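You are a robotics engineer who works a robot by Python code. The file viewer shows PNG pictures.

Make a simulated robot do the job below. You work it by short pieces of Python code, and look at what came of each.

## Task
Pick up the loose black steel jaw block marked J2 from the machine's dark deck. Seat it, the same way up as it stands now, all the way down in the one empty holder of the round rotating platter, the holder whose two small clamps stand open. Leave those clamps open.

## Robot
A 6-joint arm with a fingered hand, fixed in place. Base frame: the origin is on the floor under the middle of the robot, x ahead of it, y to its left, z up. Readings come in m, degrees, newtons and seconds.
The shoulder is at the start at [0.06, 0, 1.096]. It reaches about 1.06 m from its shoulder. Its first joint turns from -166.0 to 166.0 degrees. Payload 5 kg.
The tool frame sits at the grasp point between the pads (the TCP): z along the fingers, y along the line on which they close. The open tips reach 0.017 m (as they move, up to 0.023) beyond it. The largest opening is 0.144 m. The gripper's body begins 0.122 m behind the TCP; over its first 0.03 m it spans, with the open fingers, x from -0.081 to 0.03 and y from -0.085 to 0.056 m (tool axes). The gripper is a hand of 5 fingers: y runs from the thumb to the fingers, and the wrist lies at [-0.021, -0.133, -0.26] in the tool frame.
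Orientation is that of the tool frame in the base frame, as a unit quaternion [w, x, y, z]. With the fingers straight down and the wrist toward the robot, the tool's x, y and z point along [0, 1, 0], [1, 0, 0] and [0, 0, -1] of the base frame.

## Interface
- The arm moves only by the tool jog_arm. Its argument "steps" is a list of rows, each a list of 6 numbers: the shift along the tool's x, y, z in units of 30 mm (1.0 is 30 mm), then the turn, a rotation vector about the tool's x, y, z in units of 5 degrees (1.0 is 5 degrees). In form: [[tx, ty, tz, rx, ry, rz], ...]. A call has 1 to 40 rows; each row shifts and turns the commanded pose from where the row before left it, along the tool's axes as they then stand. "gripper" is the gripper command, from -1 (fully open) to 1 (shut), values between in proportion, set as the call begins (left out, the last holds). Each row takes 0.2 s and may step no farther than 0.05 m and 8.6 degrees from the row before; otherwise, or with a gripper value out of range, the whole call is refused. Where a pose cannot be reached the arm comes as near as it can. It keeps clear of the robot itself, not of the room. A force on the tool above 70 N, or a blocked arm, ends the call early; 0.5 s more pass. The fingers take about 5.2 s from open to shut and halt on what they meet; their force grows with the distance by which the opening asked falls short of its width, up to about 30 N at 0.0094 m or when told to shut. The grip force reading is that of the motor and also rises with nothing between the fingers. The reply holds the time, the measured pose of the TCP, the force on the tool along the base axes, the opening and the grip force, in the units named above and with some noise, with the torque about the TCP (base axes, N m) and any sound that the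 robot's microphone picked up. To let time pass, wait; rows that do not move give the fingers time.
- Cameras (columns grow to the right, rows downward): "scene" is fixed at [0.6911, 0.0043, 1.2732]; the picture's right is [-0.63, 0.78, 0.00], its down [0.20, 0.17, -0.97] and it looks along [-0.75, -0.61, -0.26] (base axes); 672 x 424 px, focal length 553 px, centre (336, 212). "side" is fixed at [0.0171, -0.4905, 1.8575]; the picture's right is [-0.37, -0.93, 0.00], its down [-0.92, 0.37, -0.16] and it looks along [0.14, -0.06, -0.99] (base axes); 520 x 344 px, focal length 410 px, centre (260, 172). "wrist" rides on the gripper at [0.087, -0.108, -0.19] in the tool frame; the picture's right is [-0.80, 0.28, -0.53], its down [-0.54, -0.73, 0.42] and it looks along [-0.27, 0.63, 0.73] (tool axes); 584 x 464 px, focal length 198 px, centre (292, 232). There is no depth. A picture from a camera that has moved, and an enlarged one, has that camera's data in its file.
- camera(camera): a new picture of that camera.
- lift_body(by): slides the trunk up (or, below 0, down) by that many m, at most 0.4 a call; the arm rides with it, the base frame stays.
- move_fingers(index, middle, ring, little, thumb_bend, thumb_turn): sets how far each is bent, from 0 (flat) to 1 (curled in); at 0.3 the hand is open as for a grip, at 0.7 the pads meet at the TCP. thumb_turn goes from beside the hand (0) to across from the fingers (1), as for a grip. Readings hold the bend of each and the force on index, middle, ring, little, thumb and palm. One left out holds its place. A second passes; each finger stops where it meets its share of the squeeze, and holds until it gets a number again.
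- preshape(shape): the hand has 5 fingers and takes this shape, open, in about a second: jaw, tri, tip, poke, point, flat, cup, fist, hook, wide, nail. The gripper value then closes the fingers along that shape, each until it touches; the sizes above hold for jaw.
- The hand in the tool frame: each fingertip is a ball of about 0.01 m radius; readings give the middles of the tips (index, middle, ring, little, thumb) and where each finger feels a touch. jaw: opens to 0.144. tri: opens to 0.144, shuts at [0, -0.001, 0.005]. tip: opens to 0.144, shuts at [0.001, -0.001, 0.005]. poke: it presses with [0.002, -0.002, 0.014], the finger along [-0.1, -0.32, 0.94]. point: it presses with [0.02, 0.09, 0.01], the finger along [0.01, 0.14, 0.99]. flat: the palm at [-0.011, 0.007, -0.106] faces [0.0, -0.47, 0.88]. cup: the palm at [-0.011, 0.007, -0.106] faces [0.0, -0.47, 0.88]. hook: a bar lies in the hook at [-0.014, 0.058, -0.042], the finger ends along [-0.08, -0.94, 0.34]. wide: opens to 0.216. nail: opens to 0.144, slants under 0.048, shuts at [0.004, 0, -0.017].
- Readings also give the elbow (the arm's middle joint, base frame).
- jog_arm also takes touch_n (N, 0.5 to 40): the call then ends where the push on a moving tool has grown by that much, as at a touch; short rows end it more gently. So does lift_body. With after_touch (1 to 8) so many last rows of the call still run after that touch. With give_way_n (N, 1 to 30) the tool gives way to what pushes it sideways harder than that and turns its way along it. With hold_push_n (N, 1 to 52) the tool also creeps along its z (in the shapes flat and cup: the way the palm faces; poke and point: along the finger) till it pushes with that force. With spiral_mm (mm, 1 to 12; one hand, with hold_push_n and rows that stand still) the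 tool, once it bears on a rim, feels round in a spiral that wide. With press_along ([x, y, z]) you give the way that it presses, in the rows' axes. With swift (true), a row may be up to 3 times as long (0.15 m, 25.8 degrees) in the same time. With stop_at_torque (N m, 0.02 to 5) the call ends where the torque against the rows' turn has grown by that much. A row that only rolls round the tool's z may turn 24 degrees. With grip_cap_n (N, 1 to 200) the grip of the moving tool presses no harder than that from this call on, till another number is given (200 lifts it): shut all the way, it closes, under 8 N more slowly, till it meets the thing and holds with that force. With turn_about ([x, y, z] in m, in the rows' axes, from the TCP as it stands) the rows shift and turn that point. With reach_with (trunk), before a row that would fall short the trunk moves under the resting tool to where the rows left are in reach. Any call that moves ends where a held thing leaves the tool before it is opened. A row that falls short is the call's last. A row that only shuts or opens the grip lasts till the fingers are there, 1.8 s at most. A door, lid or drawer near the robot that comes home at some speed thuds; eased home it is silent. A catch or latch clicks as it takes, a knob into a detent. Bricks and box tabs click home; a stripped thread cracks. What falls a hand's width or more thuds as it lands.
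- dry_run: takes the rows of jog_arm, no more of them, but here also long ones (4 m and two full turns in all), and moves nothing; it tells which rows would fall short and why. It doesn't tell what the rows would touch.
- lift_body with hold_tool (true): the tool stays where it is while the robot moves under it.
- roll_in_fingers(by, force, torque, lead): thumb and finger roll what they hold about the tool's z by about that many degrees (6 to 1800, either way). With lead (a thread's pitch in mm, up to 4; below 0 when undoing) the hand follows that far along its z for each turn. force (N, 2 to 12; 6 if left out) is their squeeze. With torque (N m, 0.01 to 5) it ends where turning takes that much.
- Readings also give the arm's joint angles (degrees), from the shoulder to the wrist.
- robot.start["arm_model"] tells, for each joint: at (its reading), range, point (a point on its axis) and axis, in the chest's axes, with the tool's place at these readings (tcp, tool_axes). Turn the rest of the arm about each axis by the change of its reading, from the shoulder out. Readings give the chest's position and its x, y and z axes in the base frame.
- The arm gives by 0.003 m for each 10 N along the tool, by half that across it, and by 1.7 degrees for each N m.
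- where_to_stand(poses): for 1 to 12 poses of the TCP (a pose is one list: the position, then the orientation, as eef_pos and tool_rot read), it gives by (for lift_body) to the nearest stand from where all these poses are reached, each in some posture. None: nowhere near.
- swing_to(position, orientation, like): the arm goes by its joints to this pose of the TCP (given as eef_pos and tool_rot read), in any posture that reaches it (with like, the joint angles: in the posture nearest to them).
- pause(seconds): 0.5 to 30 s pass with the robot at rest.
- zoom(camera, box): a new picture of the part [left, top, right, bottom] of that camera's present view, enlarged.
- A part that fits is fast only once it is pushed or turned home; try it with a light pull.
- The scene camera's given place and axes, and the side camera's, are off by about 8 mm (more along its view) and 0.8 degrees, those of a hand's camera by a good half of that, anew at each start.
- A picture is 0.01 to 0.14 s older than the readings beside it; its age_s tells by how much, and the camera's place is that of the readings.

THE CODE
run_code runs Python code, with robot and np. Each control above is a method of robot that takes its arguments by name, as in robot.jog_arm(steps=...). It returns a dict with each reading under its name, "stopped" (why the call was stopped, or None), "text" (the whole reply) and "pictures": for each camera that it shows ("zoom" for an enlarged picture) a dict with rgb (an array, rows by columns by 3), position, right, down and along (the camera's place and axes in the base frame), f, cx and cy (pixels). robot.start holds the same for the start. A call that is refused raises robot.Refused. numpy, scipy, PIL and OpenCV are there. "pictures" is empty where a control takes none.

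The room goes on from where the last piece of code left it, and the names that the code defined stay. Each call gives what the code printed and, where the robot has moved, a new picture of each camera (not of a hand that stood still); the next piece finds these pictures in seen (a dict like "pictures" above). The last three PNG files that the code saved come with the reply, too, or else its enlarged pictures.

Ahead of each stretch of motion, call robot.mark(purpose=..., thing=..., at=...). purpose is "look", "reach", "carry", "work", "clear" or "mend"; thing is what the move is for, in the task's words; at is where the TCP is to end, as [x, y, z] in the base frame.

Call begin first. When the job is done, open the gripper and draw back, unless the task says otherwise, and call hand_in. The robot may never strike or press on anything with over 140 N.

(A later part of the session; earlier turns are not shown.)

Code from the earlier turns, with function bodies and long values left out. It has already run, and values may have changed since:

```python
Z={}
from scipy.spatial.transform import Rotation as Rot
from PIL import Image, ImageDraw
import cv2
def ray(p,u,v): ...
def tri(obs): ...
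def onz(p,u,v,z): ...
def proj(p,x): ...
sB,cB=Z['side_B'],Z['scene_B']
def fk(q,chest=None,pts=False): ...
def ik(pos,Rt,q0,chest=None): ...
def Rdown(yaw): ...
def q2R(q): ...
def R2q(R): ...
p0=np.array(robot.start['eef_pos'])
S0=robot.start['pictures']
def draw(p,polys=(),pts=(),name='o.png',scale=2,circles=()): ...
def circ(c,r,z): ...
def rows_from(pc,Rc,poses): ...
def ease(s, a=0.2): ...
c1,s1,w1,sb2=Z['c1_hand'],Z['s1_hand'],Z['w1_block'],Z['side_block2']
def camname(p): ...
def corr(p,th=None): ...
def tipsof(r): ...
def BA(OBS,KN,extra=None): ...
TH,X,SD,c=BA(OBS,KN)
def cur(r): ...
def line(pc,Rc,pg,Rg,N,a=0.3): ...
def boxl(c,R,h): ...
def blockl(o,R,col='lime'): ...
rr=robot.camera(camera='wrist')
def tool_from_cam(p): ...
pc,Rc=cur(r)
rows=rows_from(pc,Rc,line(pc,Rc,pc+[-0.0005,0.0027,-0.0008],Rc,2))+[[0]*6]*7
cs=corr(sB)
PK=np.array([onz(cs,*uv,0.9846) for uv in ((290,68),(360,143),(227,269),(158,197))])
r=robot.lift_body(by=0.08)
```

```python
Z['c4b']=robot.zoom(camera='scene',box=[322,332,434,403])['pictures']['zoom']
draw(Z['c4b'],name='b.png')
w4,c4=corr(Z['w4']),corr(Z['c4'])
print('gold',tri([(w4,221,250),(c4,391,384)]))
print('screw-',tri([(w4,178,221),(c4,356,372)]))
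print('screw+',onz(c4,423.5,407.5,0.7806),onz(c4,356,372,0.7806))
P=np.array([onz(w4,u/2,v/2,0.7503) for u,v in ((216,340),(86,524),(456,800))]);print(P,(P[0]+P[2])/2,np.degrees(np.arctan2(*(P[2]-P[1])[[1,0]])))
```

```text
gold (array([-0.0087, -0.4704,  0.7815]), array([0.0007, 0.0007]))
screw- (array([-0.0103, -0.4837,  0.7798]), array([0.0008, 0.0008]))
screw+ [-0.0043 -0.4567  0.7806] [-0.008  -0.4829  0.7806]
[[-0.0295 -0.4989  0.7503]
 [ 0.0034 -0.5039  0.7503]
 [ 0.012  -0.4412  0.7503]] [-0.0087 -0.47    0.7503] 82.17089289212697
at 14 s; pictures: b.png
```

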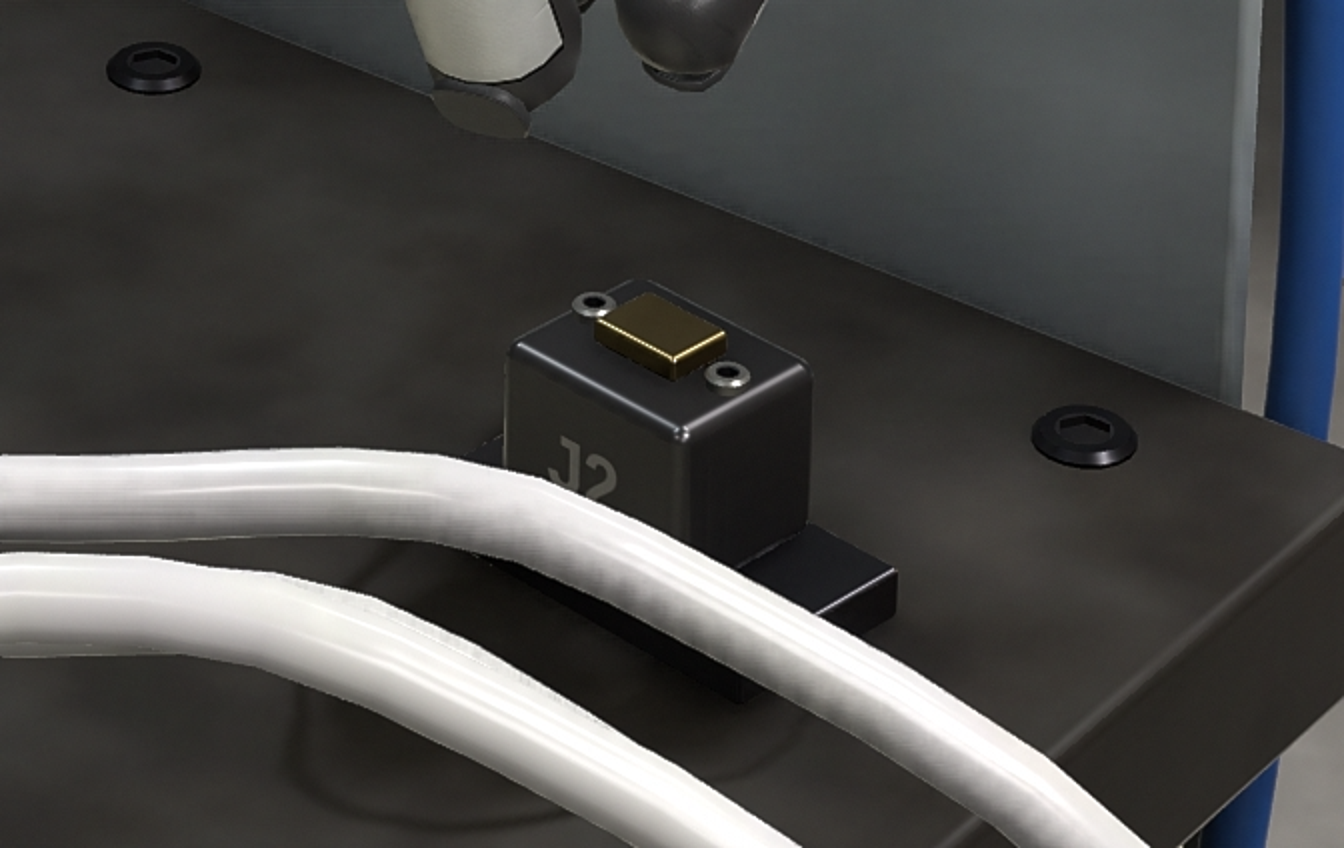

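```python
# knuckle extent at opening 0.061 (pose r1) from the top view, for plausible knuckle heights
for z in (0.93,0.945,0.96):
    print(z,[ (0.0171-onz(corr(s1),u/2,v/2,z)[0]).round(4) for u,v in ((513,634),(549,618),(584,566))])
print('plate face',onz(corr(s1),800/2,580/2,0.9527),onz(corr(s1),800/2,592/2,0.9527))
Z['s4']=robot.zoom(camera='side',box=[205,225,325,305])['pictures']['zoom']
draw(corr(Z['s4']),polys=[([[-0.098,-0.43,0.9527],[-0.098,-0.7,0.9527]],'red'),([[-0.098,-0.43,0.89],[-0.098,-0.7,0.89]],'yellow')],name='a.png')
```

```text
0.93 [np.float64(0.0875), np.float64(0.0869), np.float64(0.0694)]
0.945 [np.float64(0.0861), np.float64(0.0855), np.float64(0.0683)]
0.96 [np.float64(0.0847), np.float64(0.0841), np.float64(0.0672)]
plate face [-0.097  -0.5991  0.9527] [-0.1024 -0.5968  0.9527]
at 14 s; pictures: a.png
```

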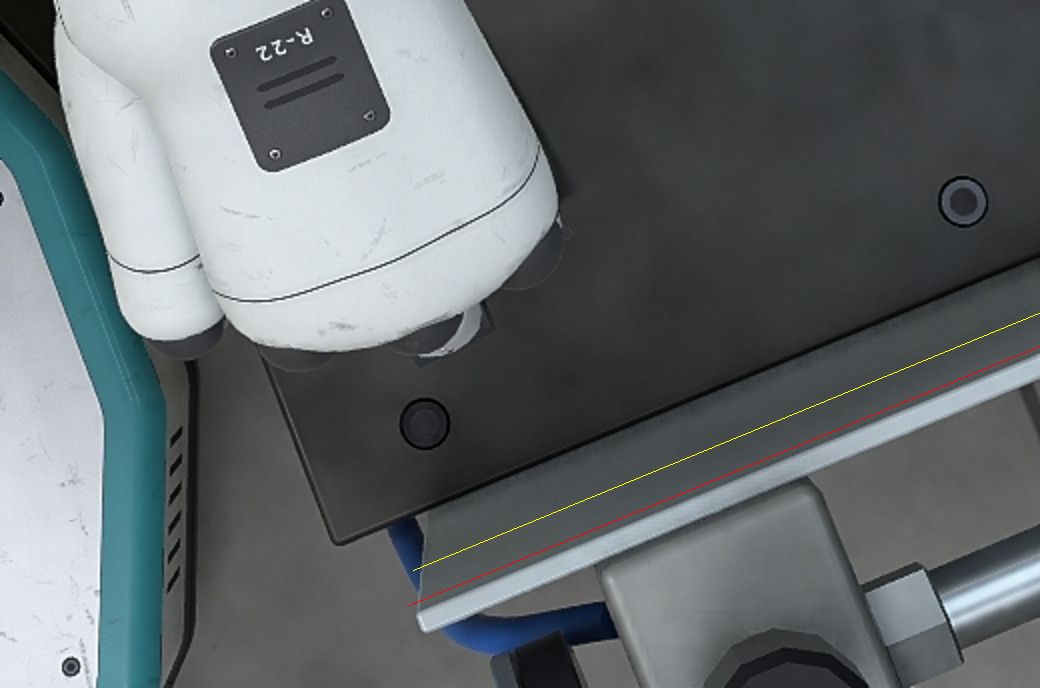

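```python
def est(r,p):
    a,b=cur(r);c,d=tool_from_cam(p)
    return (a+2*c)/3,Rot.from_matrix([b,d]).mean().as_matrix()
pc,Rc=est(r,Z['w4'])
G=np.array([-0.0093,-0.4700,0.7690])
robot.mark(purpose='mend',thing='jaw block J2',at=G.tolist())
N=14;poses=[];Rg=Rdown(172.2);rv=Rot.from_matrix(Rc.T@Rg).as_rotvec()
for i in range(1,N+1):
    s=i/N;e=float(ease(s/0.65,0.35));p=pc.copy();p[:2]+=(G-pc)[:2]*e;p[2]+=(G-pc)[2]*float(ease(s**1.3,0.35))
    poses.append((p,Rc@Rot.from_rotvec(rv*e).as_matrix()))
r=robot.jog_arm(steps=rows_from(pc,Rc,poses),gripper=0.41);print(r['text']);r5=r
def Rz(a): return Rot.from_euler('z',a,degrees=True).as_matrix()
def look(o,R,cbox=[322,332,434,403],wbox=[240,230,340,310]):
    w=robot.zoom(camera='wrist',box=wbox)['pictures']['zoom'];c=robot.zoom(camera='scene',box=cbox)['pictures']['zoom']
    pe,Re=est(r,w);print('est',pe,np.degrees(Rot.from_matrix(Re@Rdown(180).T).as_rotvec()))
    tp=pe+np.array(r['fingertips'])[[0,1,4]]@Re.T
    for p,n in ((w,'a'),(c,'b')): draw(corr(p),polys=blockl(np.array(o),R),circles=[(t,0.01,'red') for t in tp],name=n+'.png')
    return w,c
Z['w5'],Z['c5']=look([-0.0085,-0.470,0.7433],Rz(-7.8))
```

```text
time_s: 17.2
eef_pos: [-0.0086, -0.4689, 0.7685]
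tool_rot: [0.003, -0.658, 0.753, 0.001]
force: [-0.4, 0.6, 0.5]
wrist_torque: [0.03, -0.01, 0.01]
opening: 0.0419
gripper_force: 0.1
shape: tri
bend: [0.58, 0.58, 0.95, 0.96, 0.58, 1.0]
finger forces: [0.0, 0.0, 0.0, 0.0, 0.0, 0.0]
fingertips: [[0.013, 0.0304, 0.0065], [-0.0123, 0.0311, 0.005], [-0.0358, -0.0101, -0.0783], [-0.0522, -0.0121, -0.0873], [-0.0001, -0.033, 0.0041]]
joint angles: [81.9, 43.4, 0.0, 113.3, -65.8, 56.0, 134.0]
elbow: [0.0998, -0.2702, 1.3907]
joints allow a turn about the tool's z of: [120.0, -70.0]
trunk travel left (down, up): [-0.57, 0.02]
chest position: [-0.0001, -0.0019, 1.1604]
chest axes: [[1.0, 0.0, 0.0004], [0.0, 1.0, 0.0012], [-0.0004, -0.0012, 1.0]]
est [-0.0092 -0.4692  0.7689] [ 0.2742 -0.0908 -7.7205]
at 17 s; pictures: scene, wrist, side, a.png, b.png
```

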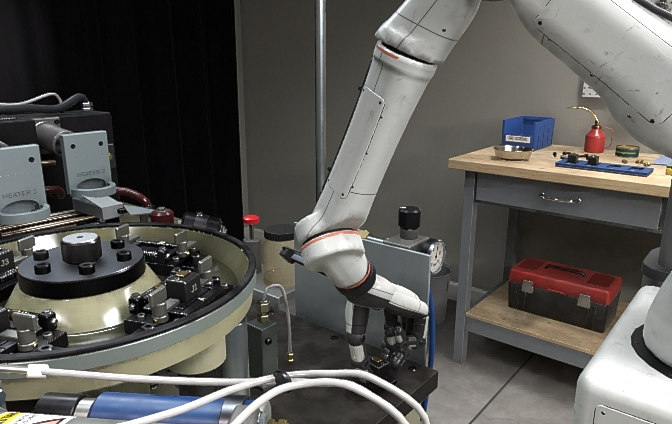

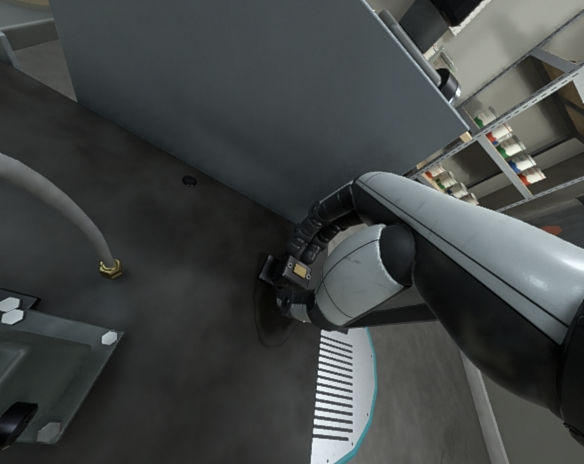

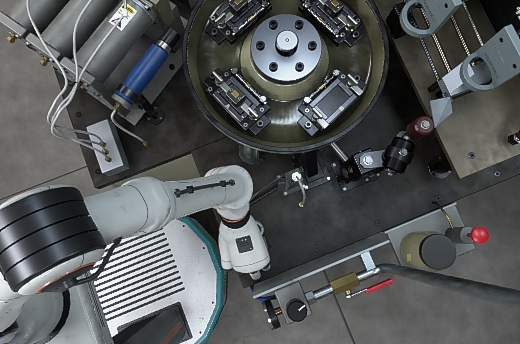

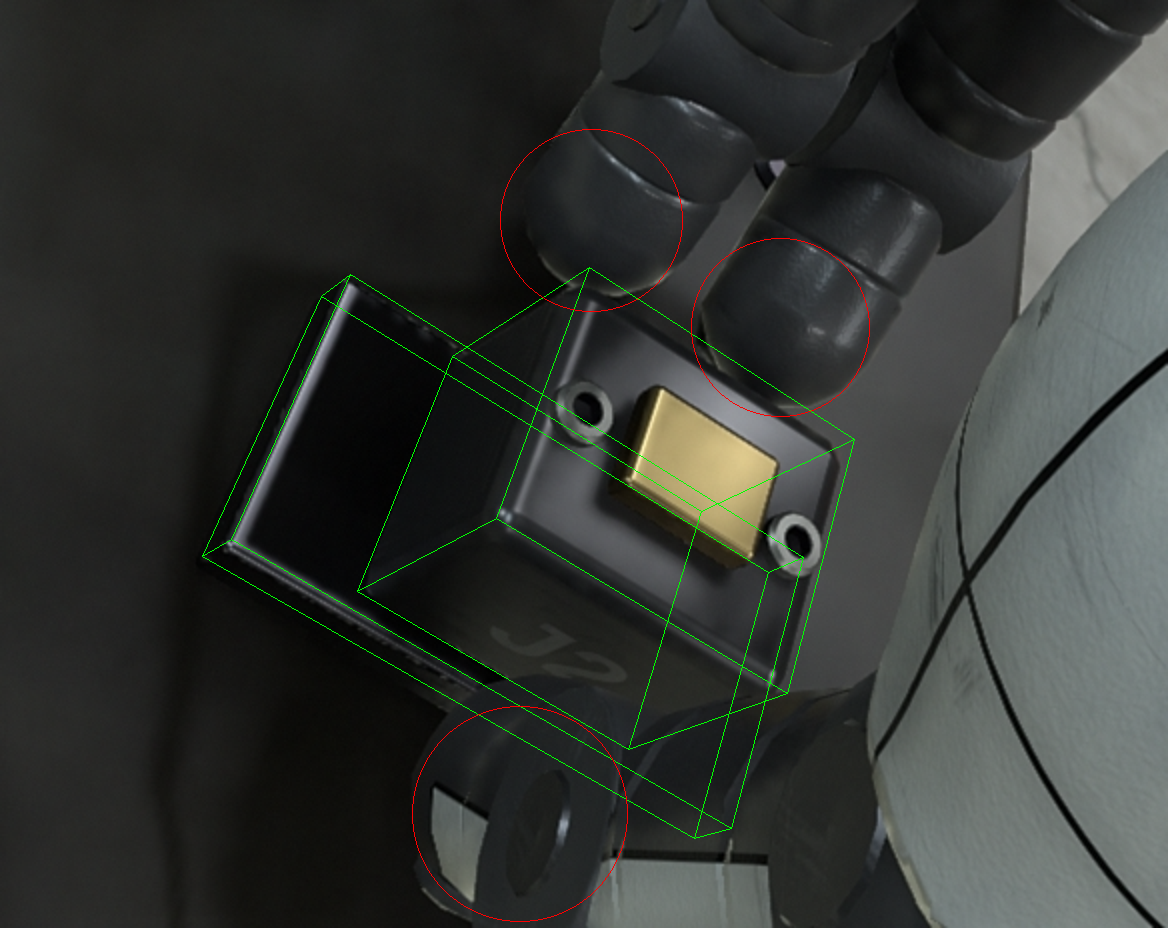

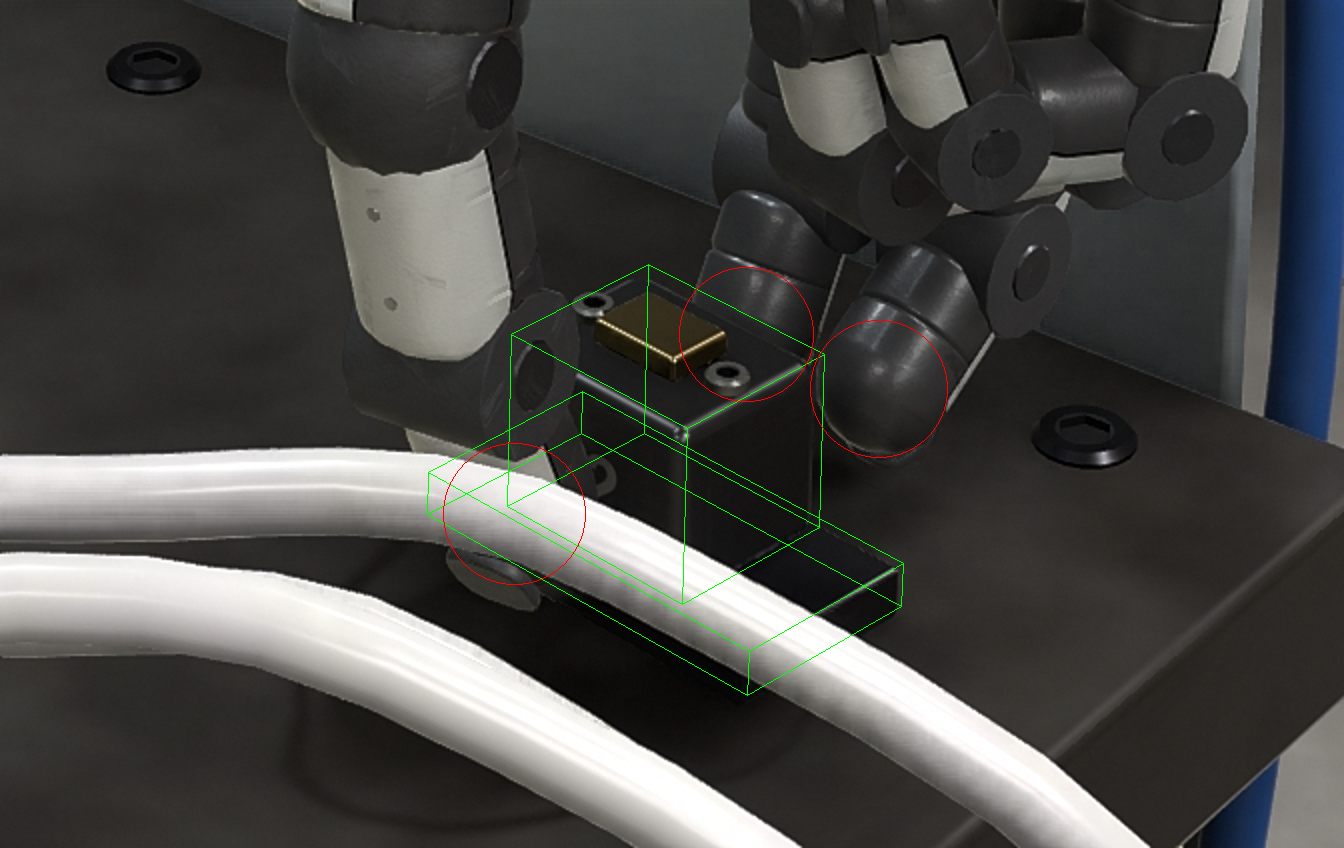

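```python
def brief(r):
    for k in ('time_s','eef_pos','mean force','wrist_torque','opening','gripper_force','finger forces','touch','stopped'):
        if k in r: print(k,r[k],end='; ')
    print('tips',[r['fingertips'][i] for i in (0,1,4)]);print()
r=robot.jog_arm(steps=[[0.02,0,0,0,0,0]]+[[0]*6]*4,gripper=1.0);brief(r)
Z['w6']=robot.zoom(camera='wrist',box=[240,230,340,310])['pictures']['zoom'];r6=r
robot.mark(purpose='carry',thing='jaw block J2',at=[0.226,-0.751,1.003])
r=robot.jog_arm(steps=[[0,0,-d/30,0,0,0] for d in (0.4,0.8,1.2,1.6,1.6,1.0,0.4,0,0)]);brief(r);r7=r
Z['w7'],Z['c7']=look([-0.0085,-0.470,0.7433+0.006],Rz(-7.8))
Image.fromarray(np.hstack([Z['w6']['rgb'],Z['w7']['rgb']]).astype(np.uint8)).save('c.png')
```

```text
time_s 19.6; eef_pos [-0.0077, -0.4697, 0.7676]; mean force [0.35, -0.37, -0.07]; wrist_torque [0.02, 0.05, -0.03]; opening 0.0227; gripper_force 29.8; finger forces [13.6, 13.0, 0.0, 0.0, 27.0, 0.1]; touch [[0.0123, 0.0124, 0.0059], [-0.0128, 0.0124, 0.0049], None, None, [0.0006, -0.0177, 0.0045]]; stopped None; tips [[0.0119, 0.0186, 0.0058], [-0.0132, 0.0184, 0.005], [-0.0005, -0.0259, 0.0035]]

time_s 21.5; eef_pos [-0.0072, -0.4689, 0.7746]; mean force [0.21, -0.36, -3.6]; wrist_torque [-0.02, 0.01, 0.0]; opening 0.0228; gripper_force 30.3; finger forces [13.5, 13.2, 0.1, 0.1, 26.6, 0.1]; touch [[0.0119, 0.0132, 0.0058], [-0.0135, 0.0119, 0.0056], None, None, [0.0003, -0.0179, 0.0043]]; stopped None; tips [[0.0116, 0.0197, 0.0055], [-0.0123, 0.0197, 0.0045], [0.0001, -0.0254, 0.0042]]

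est [-0.0082 -0.47    0.7756] [ 0.2109 -0.0895 -7.7316]
at 22 s; pictures: scene, wrist, side, a.png, b.png, c.png
```

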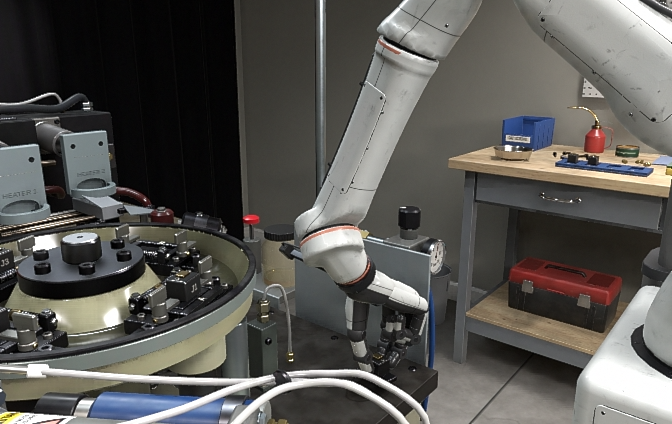

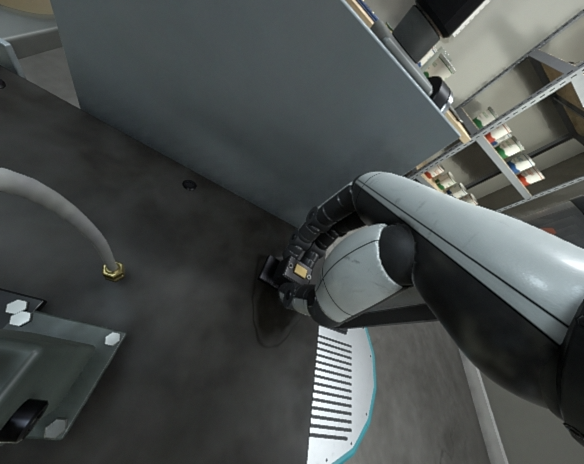

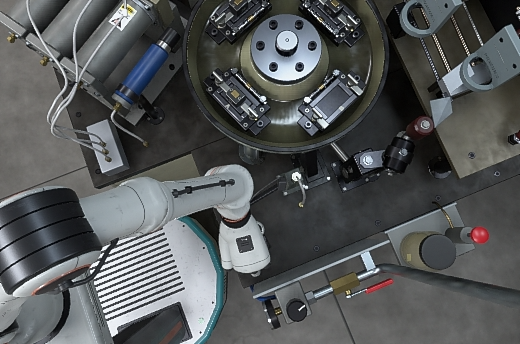

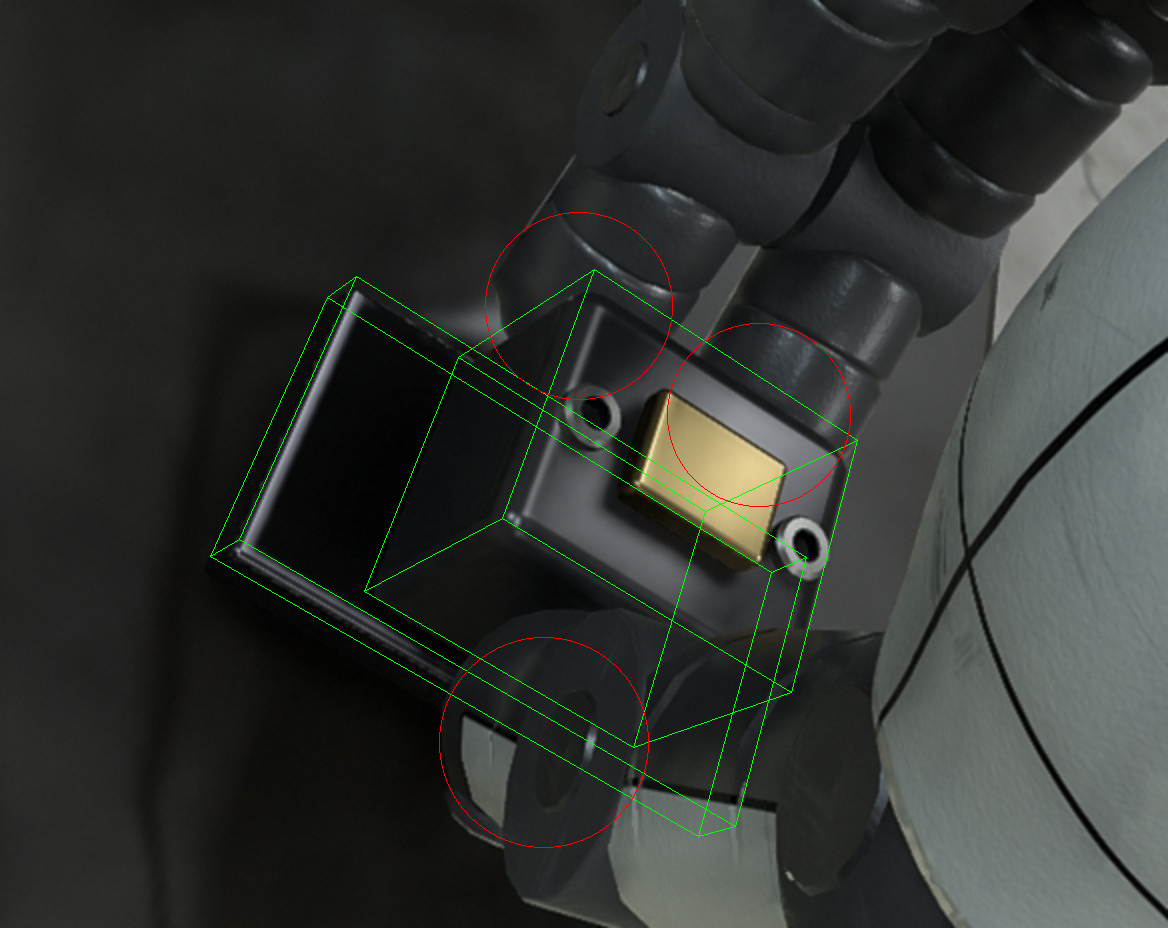

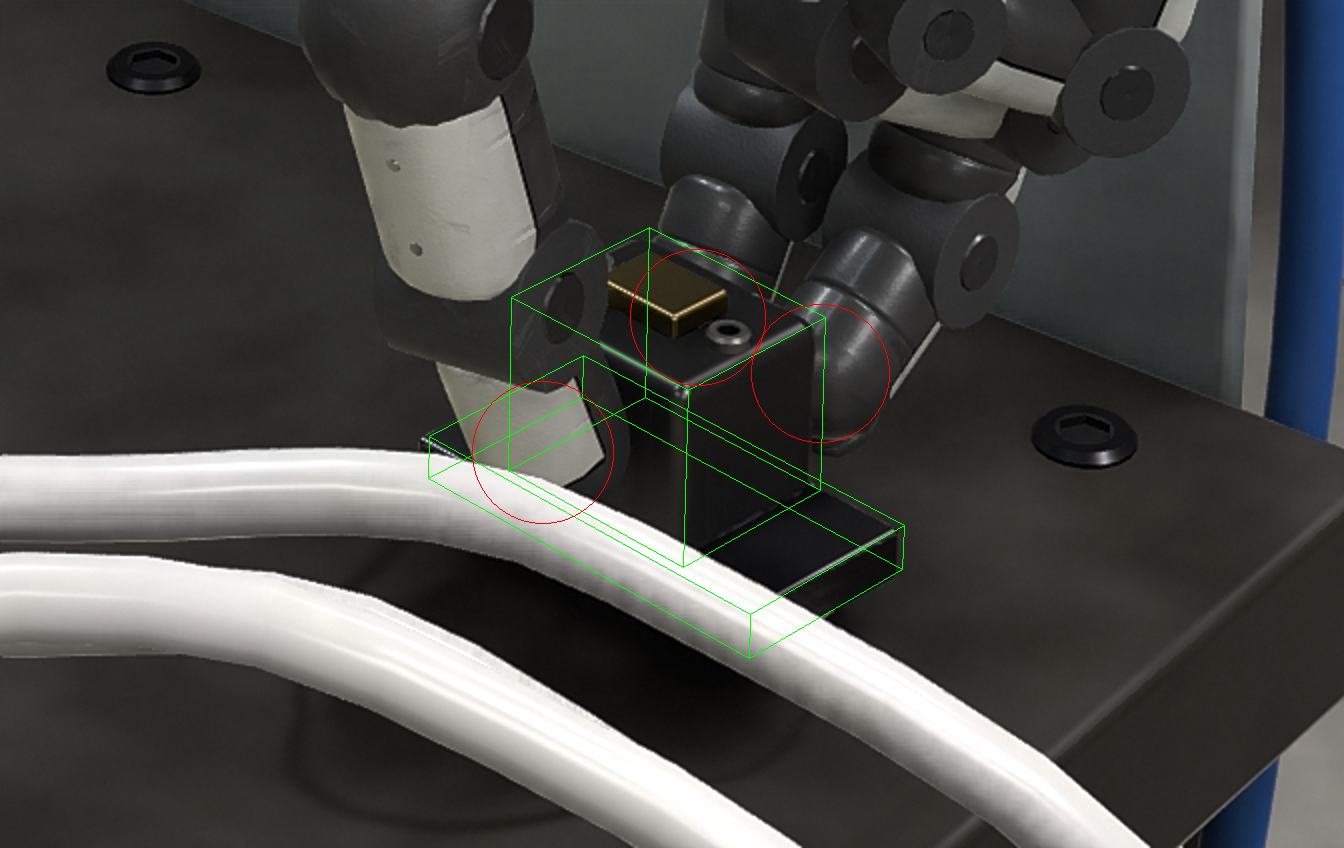

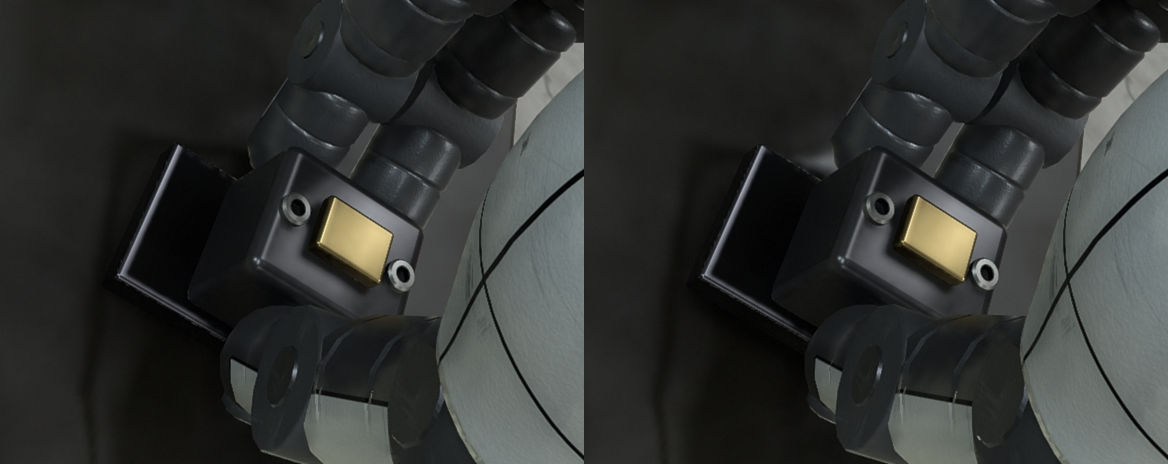

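```python
def feats(p,ref=None):
    ref=Z['w6'] if ref is None else ref
    g=lambda q:cv2.GaussianBlur(cv2.cvtColor(np.asarray(q['rgb']).astype(np.uint8),cv2.COLOR_RGB2GRAY),(0,0),1).astype(np.float32)
    a,b=np.sqrt(g(ref)),np.sqrt(g(p));out=[]
    for (u,v,h) in ((297,208,14),(402,274,14),(354,240,45)):
        T=a[v-h:v+h+1,u-h:u+h+1];m=30
        C=cv2.matchTemplate(b[v-h-m:v+h+m+1,u-h-m:u+h+m+1],T,cv2.TM_CCOEFF_NORMED)
        C2=cv2.resize(C,None,fx=10,fy=10,interpolation=cv2.INTER_CUBIC);j,i=np.unravel_index(C2.argmax(),C2.shape)
        out.append([(i+.5)/10-.5-m,(j+.5)/10-.5-m,C.max()])
    return np.array(out).round(2).tolist()
print(feats(Z['w7']))
pc,Rc=est(r,Z['w7'])
YAW=201.3;RH=Rdown(YAW)
HC=np.array([0.2266,-0.7511])
off=np.array([0.0,-0.002,0])   # block centre in the tool frame
PH=np.r_[HC,1.05]-RH@off
B=np.array([pc,pc+[0.01,0,0.40],np.r_[pc[:2]+(PH-pc)[:2]*0.25,1.09],np.r_[PH[:2],1.10],PH])
from math import comb
ts=np.linspace(0,1,500);curve=sum(comb(4,k)*((1-ts)**(4-k)*ts**k)[:,None]*B[k] for k in range(5))
sl=np.r_[0,np.cumsum(np.linalg.norm(np.diff(curve,axis=0),axis=1))];L=sl[-1];print(L)
rvH=Rot.from_matrix(Rc.T@RH).as_rotvec();Rc0=Rc.copy()
def at(s): return np.array([np.interp(s,sl,curve[:,k]) for k in range(3)]),Rc0@Rot.from_rotvec(rvH*float(ease((s/L-0.15)/0.8,0.3))).as_matrix()
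q=np.array(r['joint angles'])
for s in np.linspace(0,L,20):
    p,R=at(s);q,e=ik(p,R,q,r['chest position']);cam=p+R@[0.1,-0.132,-0.2];th=p+R@[0,-0.075,-0.06]
    d=lambda x:round(np.hypot(x[0]-0.367,x[1]+0.694)-0.226,3)
    print(round(s,3),p.round(3),'rim',d(p),'cam',d(cam),cam[2].round(3),'thumb',d(th),th[2].round(3),q.round(0),round(e,3))
print(robot.dry_run(steps=rows_from(pc,Rc,[at(s) for s in np.linspace(0,L,30)[1:]]))['text'])
```

```text
[[-0.25, -1.05, 0.99], [0.15, -1.35, 0.99], [-0.15, -1.25, 1.0]]
0.6173467359283576
0.0 [-0.008 -0.47   0.776] rim 0.211 cam 0.053 0.975 thumb 0.143 0.836 [ 82.  43.   0. 113. -65.  57. 133.] 0.0
0.032 [-0.007 -0.47   0.808] rim 0.21 cam 0.052 1.008 thumb 0.142 0.868 [ 82.  38.   0. 115. -64.  59. 129.] 0.0
0.065 [-0.006 -0.471  0.841] rim 0.209 cam 0.051 1.04 thumb 0.141 0.901 [ 82.  34.   0. 116. -63.  62. 125.] 0.0
0.097 [-0.004 -0.472  0.873] rim 0.207 cam 0.049 1.073 thumb 0.139 0.933 [ 82.  30.   0. 116. -62.  65. 121.] 0.0
0.13 [-0.002 -0.474  0.905] rim 0.203 cam 0.045 1.105 thumb 0.136 0.965 [ 81.  26.   0. 116. -61.  69. 116.] 0.0
0.162 [ 0.001 -0.477  0.937] rim 0.199 cam 0.04 1.137 thumb 0.132 0.998 [ 81.  22.   0. 115. -61.  72. 112.] 0.0
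0.195 [ 0.006 -0.482  0.969] rim 0.193 cam 0.033 1.169 thumb 0.127 1.029 [ 81.  19.   0. 114. -61.  76. 107.] 0.0
0.227 [ 0.012 -0.49   1.   ] rim 0.184 cam 0.022 1.2 thumb 0.119 1.06 [ 80.  17.   0. 112. -62.  79. 102.] 0.0
0.26 [ 0.021 -0.5    1.03 ] rim 0.17 cam 0.007 1.229 thumb 0.107 1.09 [ 79.  15.   0. 110. -62.  81.  97.] 0.0
0.292 [ 0.034 -0.516  1.055] rim 0.152 cam -0.012 1.255 thumb 0.09 1.115 [ 78.  15.   0. 106. -63.  84.  92.] 0.0
0.325 [ 0.05  -0.536  1.074] rim 0.128 cam -0.036 1.274 thumb 0.067 1.134 [ 77.  16.   0. 102. -64.  86.  88.] 0.0
0.357 [ 0.069 -0.56   1.086] rim 0.101 cam -0.064 1.286 thumb 0.041 1.146 [ 75.  18.   0.  97. -64.  88.  85.] 0.0
0.39 [ 0.089 -0.585  1.092] rim 0.073 cam -0.092 1.292 thumb 0.013 1.152 [ 74.  22.   0.  91. -65.  89.  82.] 0.0
0.422 [ 0.109 -0.61   1.094] rim 0.045 cam -0.119 1.294 thumb -0.015 1.154 [ 73.  25.   0.  86. -65.  90.  79.] 0.0
0.455 [ 0.13  -0.635  1.093] rim 0.018 cam -0.144 1.293 thumb -0.042 1.153 [ 72.  29.  -0.  80. -65.  91.  76.] 0.0
0.487 [ 0.15 -0.66  1.09] rim -0.007 cam -0.163 1.29 thumb -0.069 1.15 [ 71.  34.  -0.  73. -65.  92.  74.] 0.0
0.52 [ 0.17  -0.685  1.086] rim -0.029 cam -0.17 1.286 thumb -0.095 1.146 [ 70.  39.  -0.  66. -66.  94.  71.] 0.0
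0.552 [ 0.191 -0.71   1.08 ] rim -0.049 cam -0.161 1.28 thumb -0.119 1.14 [ 69.  45.  -0.  57. -67.  97.  68.] 0.0
0.585 [ 0.21  -0.734  1.071] rim -0.064 cam -0.141 1.271 thumb -0.138 1.131 [ 68.  52.  -0.  45. -69. 102.  63.] 0.0
0.617 [ 0.225 -0.752  1.05 ] rim -0.072 cam -0.122 1.25 thumb -0.147 1.11 [ 68.  60.  -0.  35. -70. 105.  60.] 0.0
every row is in reach
fingertips at the last pose, as now bent (base frame): [[0.211, -0.769, 1.044], [0.202, -0.746, 1.045], [0.218, -0.715, 1.142], [0.214, -0.699, 1.149], [0.248, -0.741, 1.045]]
at 22 s; pictures: scene, wrist, side
```

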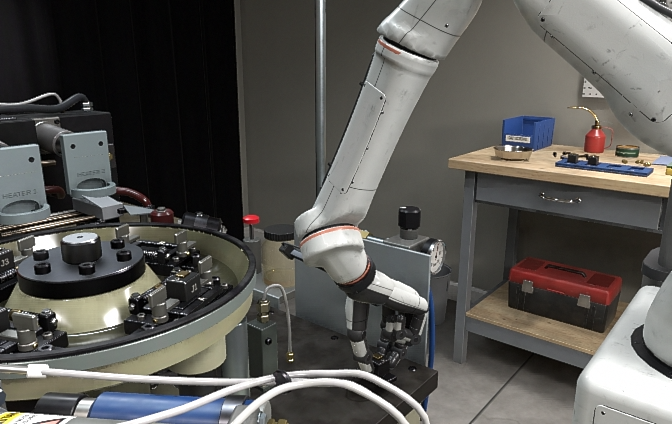

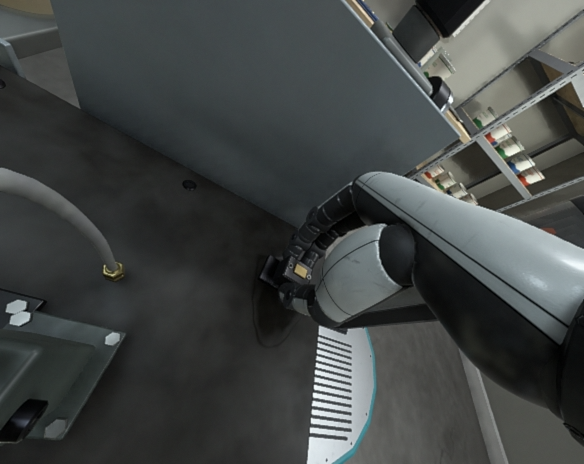

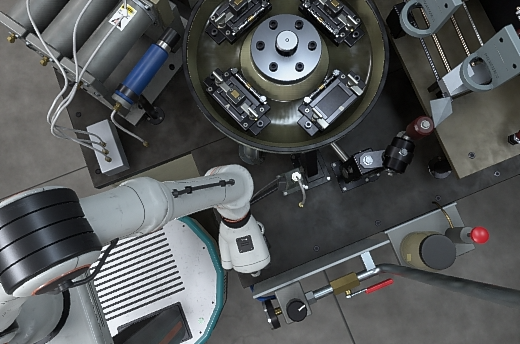

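```python
s1_=0.06
P1=[at(s1_*float(ease(i/10,0.45))) for i in range(1,11)]
r=robot.jog_arm(steps=rows_from(pc,Rc,P1));brief(r)
Z['w8']=robot.zoom(camera='wrist',box=[240,230,340,310])['pictures']['zoom']
F=np.array(feats(Z['w8']));print(F)
if r['stopped'] is None and np.abs(F[:,:2]).max()<2.6 and F[:,2].min()>0.7:
    P2=[at(s1_+(L-s1_)*float(ease(i/40,0.2))) for i in range(1,41)]
    r=robot.jog_arm(steps=rows_from(*P1[-1],P2));print(r['text']);r9=r
    pe=np.array(r['eef_pos'])
    Z['w9'],Z['c9']=look(np.r_[HC,1.05-0.026],Rz(YAW-180),cbox=[105,200,235,285])
    print(feats(Z['w9']))
```

```text
time_s 23.8; eef_pos [-0.0059, -0.469, 0.8343]; wrist_torque [-0.03, 0.02, 0.01]; opening 0.0228; gripper_force 29.5; finger forces [13.3, 13.7, 0.1, 0.0, 27.0, 0.0]; touch [[0.012, 0.012, 0.0062], [-0.0124, 0.0127, 0.005], None, None, [-0.0013, -0.0184, 0.0031]]; stopped None; tips [[0.0124, 0.019, 0.0066], [-0.0123, 0.0197, 0.0045], [-0.0014, -0.0249, 0.0047]]

[[ 1.25  0.65  0.98]
 [ 1.55 -0.75  0.97]
 [ 1.55 -0.25  0.99]]
time_s: 32.3
eef_pos: [0.2267, -0.7514, 1.0496]
tool_rot: [0.001, 0.825, -0.565, 0.0]
force: [-0.2, -0.2, -3.1]
wrist_torque: [-0.01, -0.01, -0.02]
opening: 0.0228
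gripper_force: 29.7
shape: tri
bend: [0.65, 0.65, 1.0, 1.0, 0.61, 1.0]
finger forces: [13.1, 13.9, 0.0, 0.0, 27.0, 0.0]
fingertips: [[0.0124, 0.019, 0.0066], [-0.0123, 0.0197, 0.0045], [-0.0354, -0.0058, -0.0929], [-0.0515, -0.0087, -0.1005], [-0.0014, -0.0249, 0.0047]]
touch: [[0.0122, 0.0118, 0.0057], [-0.0131, 0.0133, 0.005], -, -, [-0.0003, -0.0178, 0.0043]]
joint angles: [67.4, 59.5, 0.0, 35.3, -70.2, 105.0, 61.1]
elbow: [0.1833, -0.2993, 1.3059]
joints allow a turn about the tool's z of: [0.0, -150.0]
trunk travel left (down, up): [-0.57, 0.02]
chest position: [-0.0001, -0.0023, 1.1602]
chest axes: [[1.0, 0.0, -0.0004], [0.0, 1.0, 0.002], [0.0004, -0.002, 1.0]]
est [ 0.2268 -0.7518  1.0498] [-0.0523  0.0663 21.1812]
[[1.55, 1.45, 0.89], [1.45, -1.35, 0.82], [0.45, 0.25, 0.69]]
at 32 s; pictures: scene, wrist, side, a.png, b.png
```

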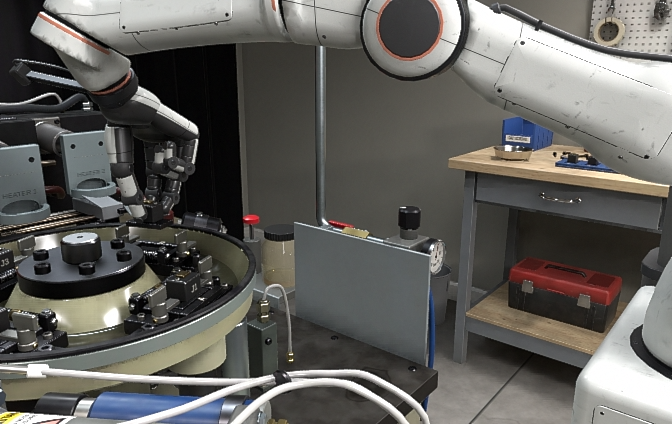

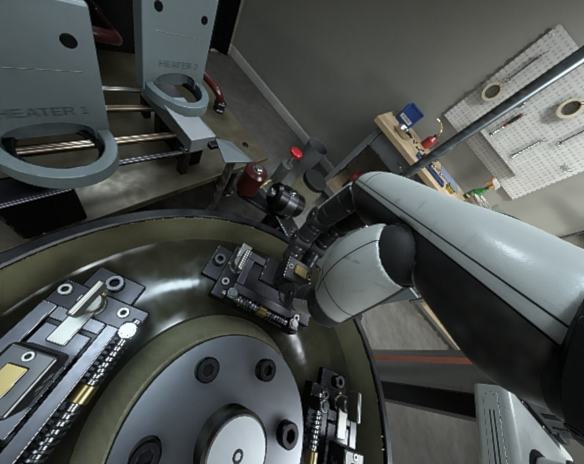

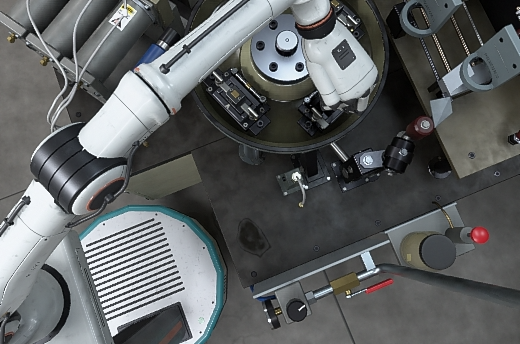

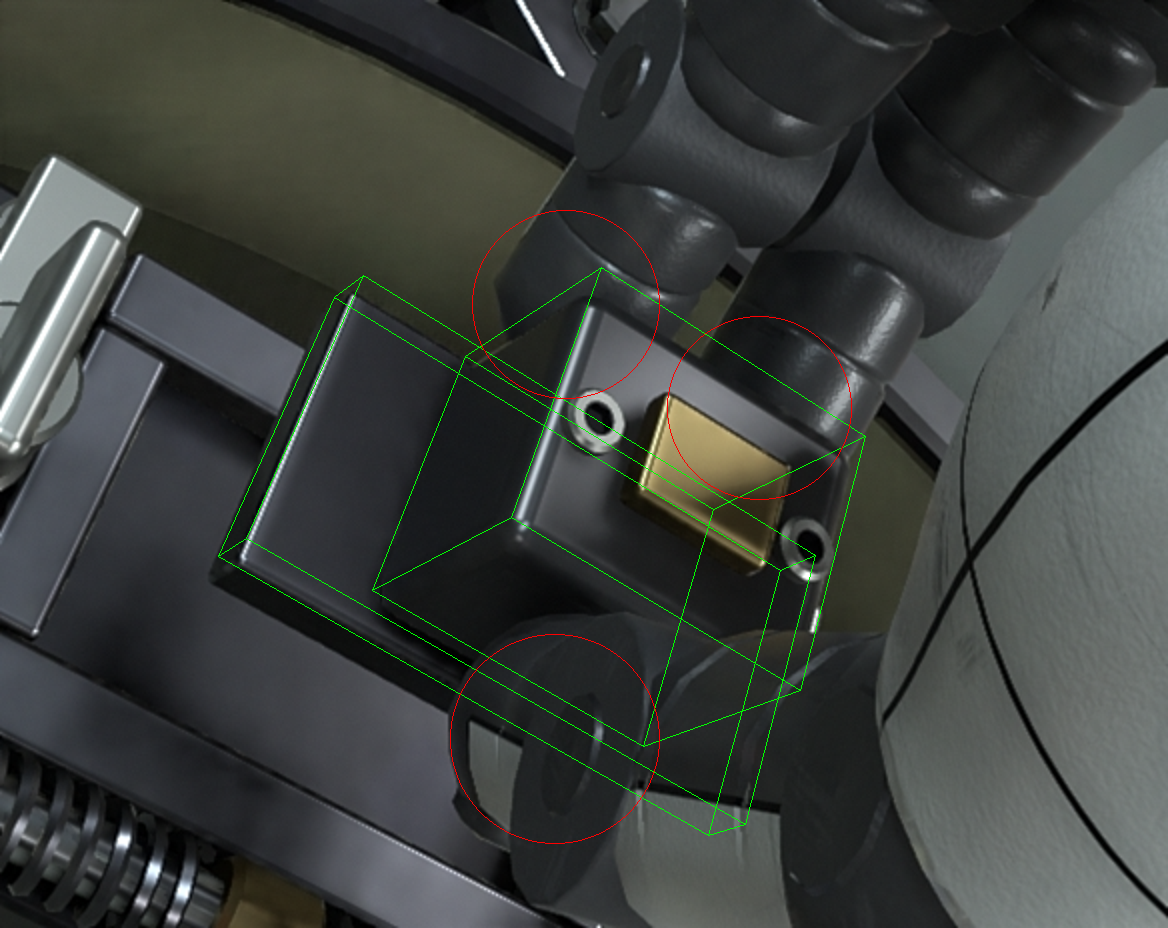

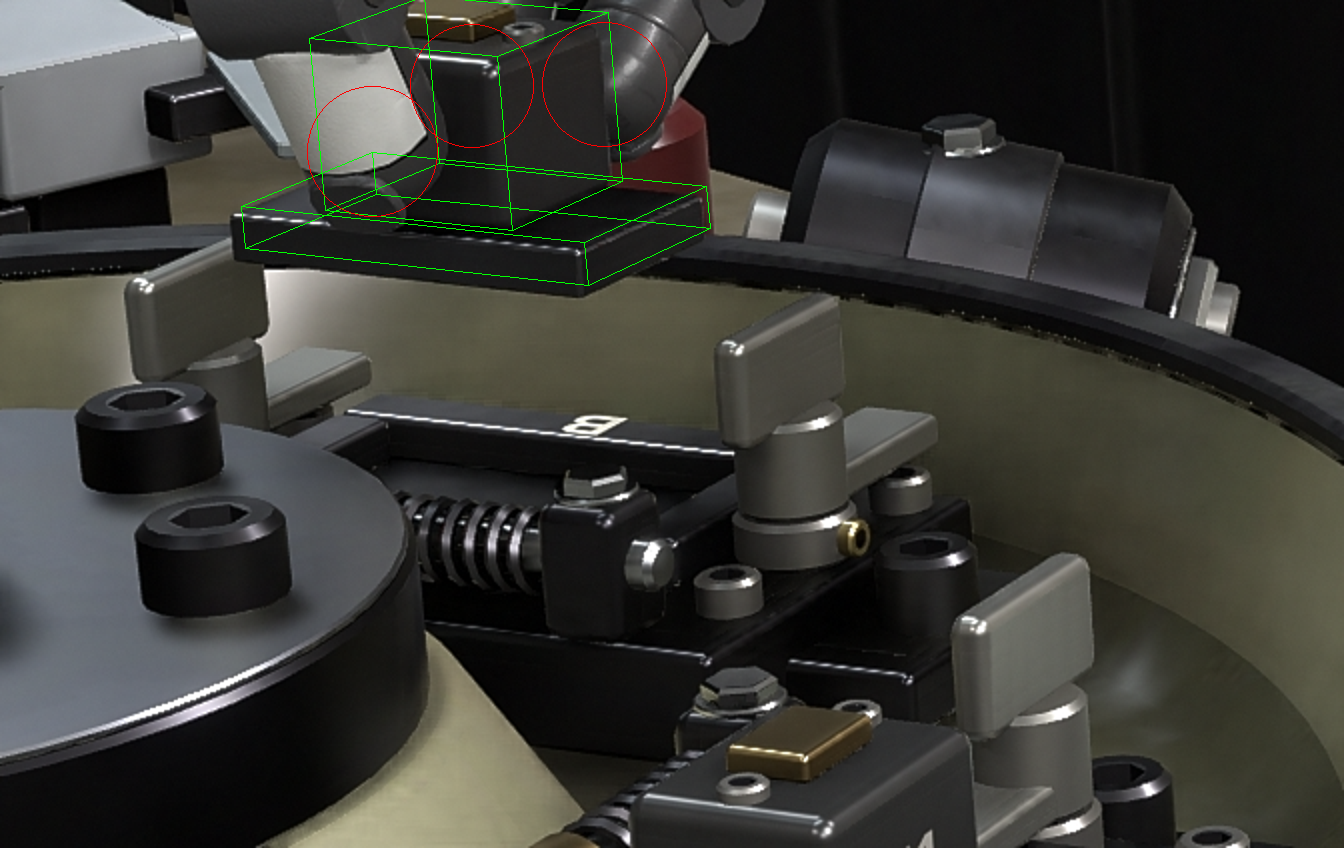

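```python
Z['w9b']=robot.zoom(camera='wrist',box=[195,235,325,338])['pictures']['zoom']
Z['s9']=robot.zoom(camera='side',box=[290,72,377,130])['pictures']['zoom']
Z['w9c']=robot.zoom(camera='wrist',box=[180,330,380,464])['pictures']['zoom']
draw(corr(Z['w9b']),polys=[(np.r_[PK,PK[:1]],'red')],name='a.png')
draw(corr(Z['s9']),name='b.png')
draw(corr(Z['w9c']),pts=[(X['hub'],'red')],name='c.png')
```

```text
at 32 s; pictures: a.png, b.png, c.png
```

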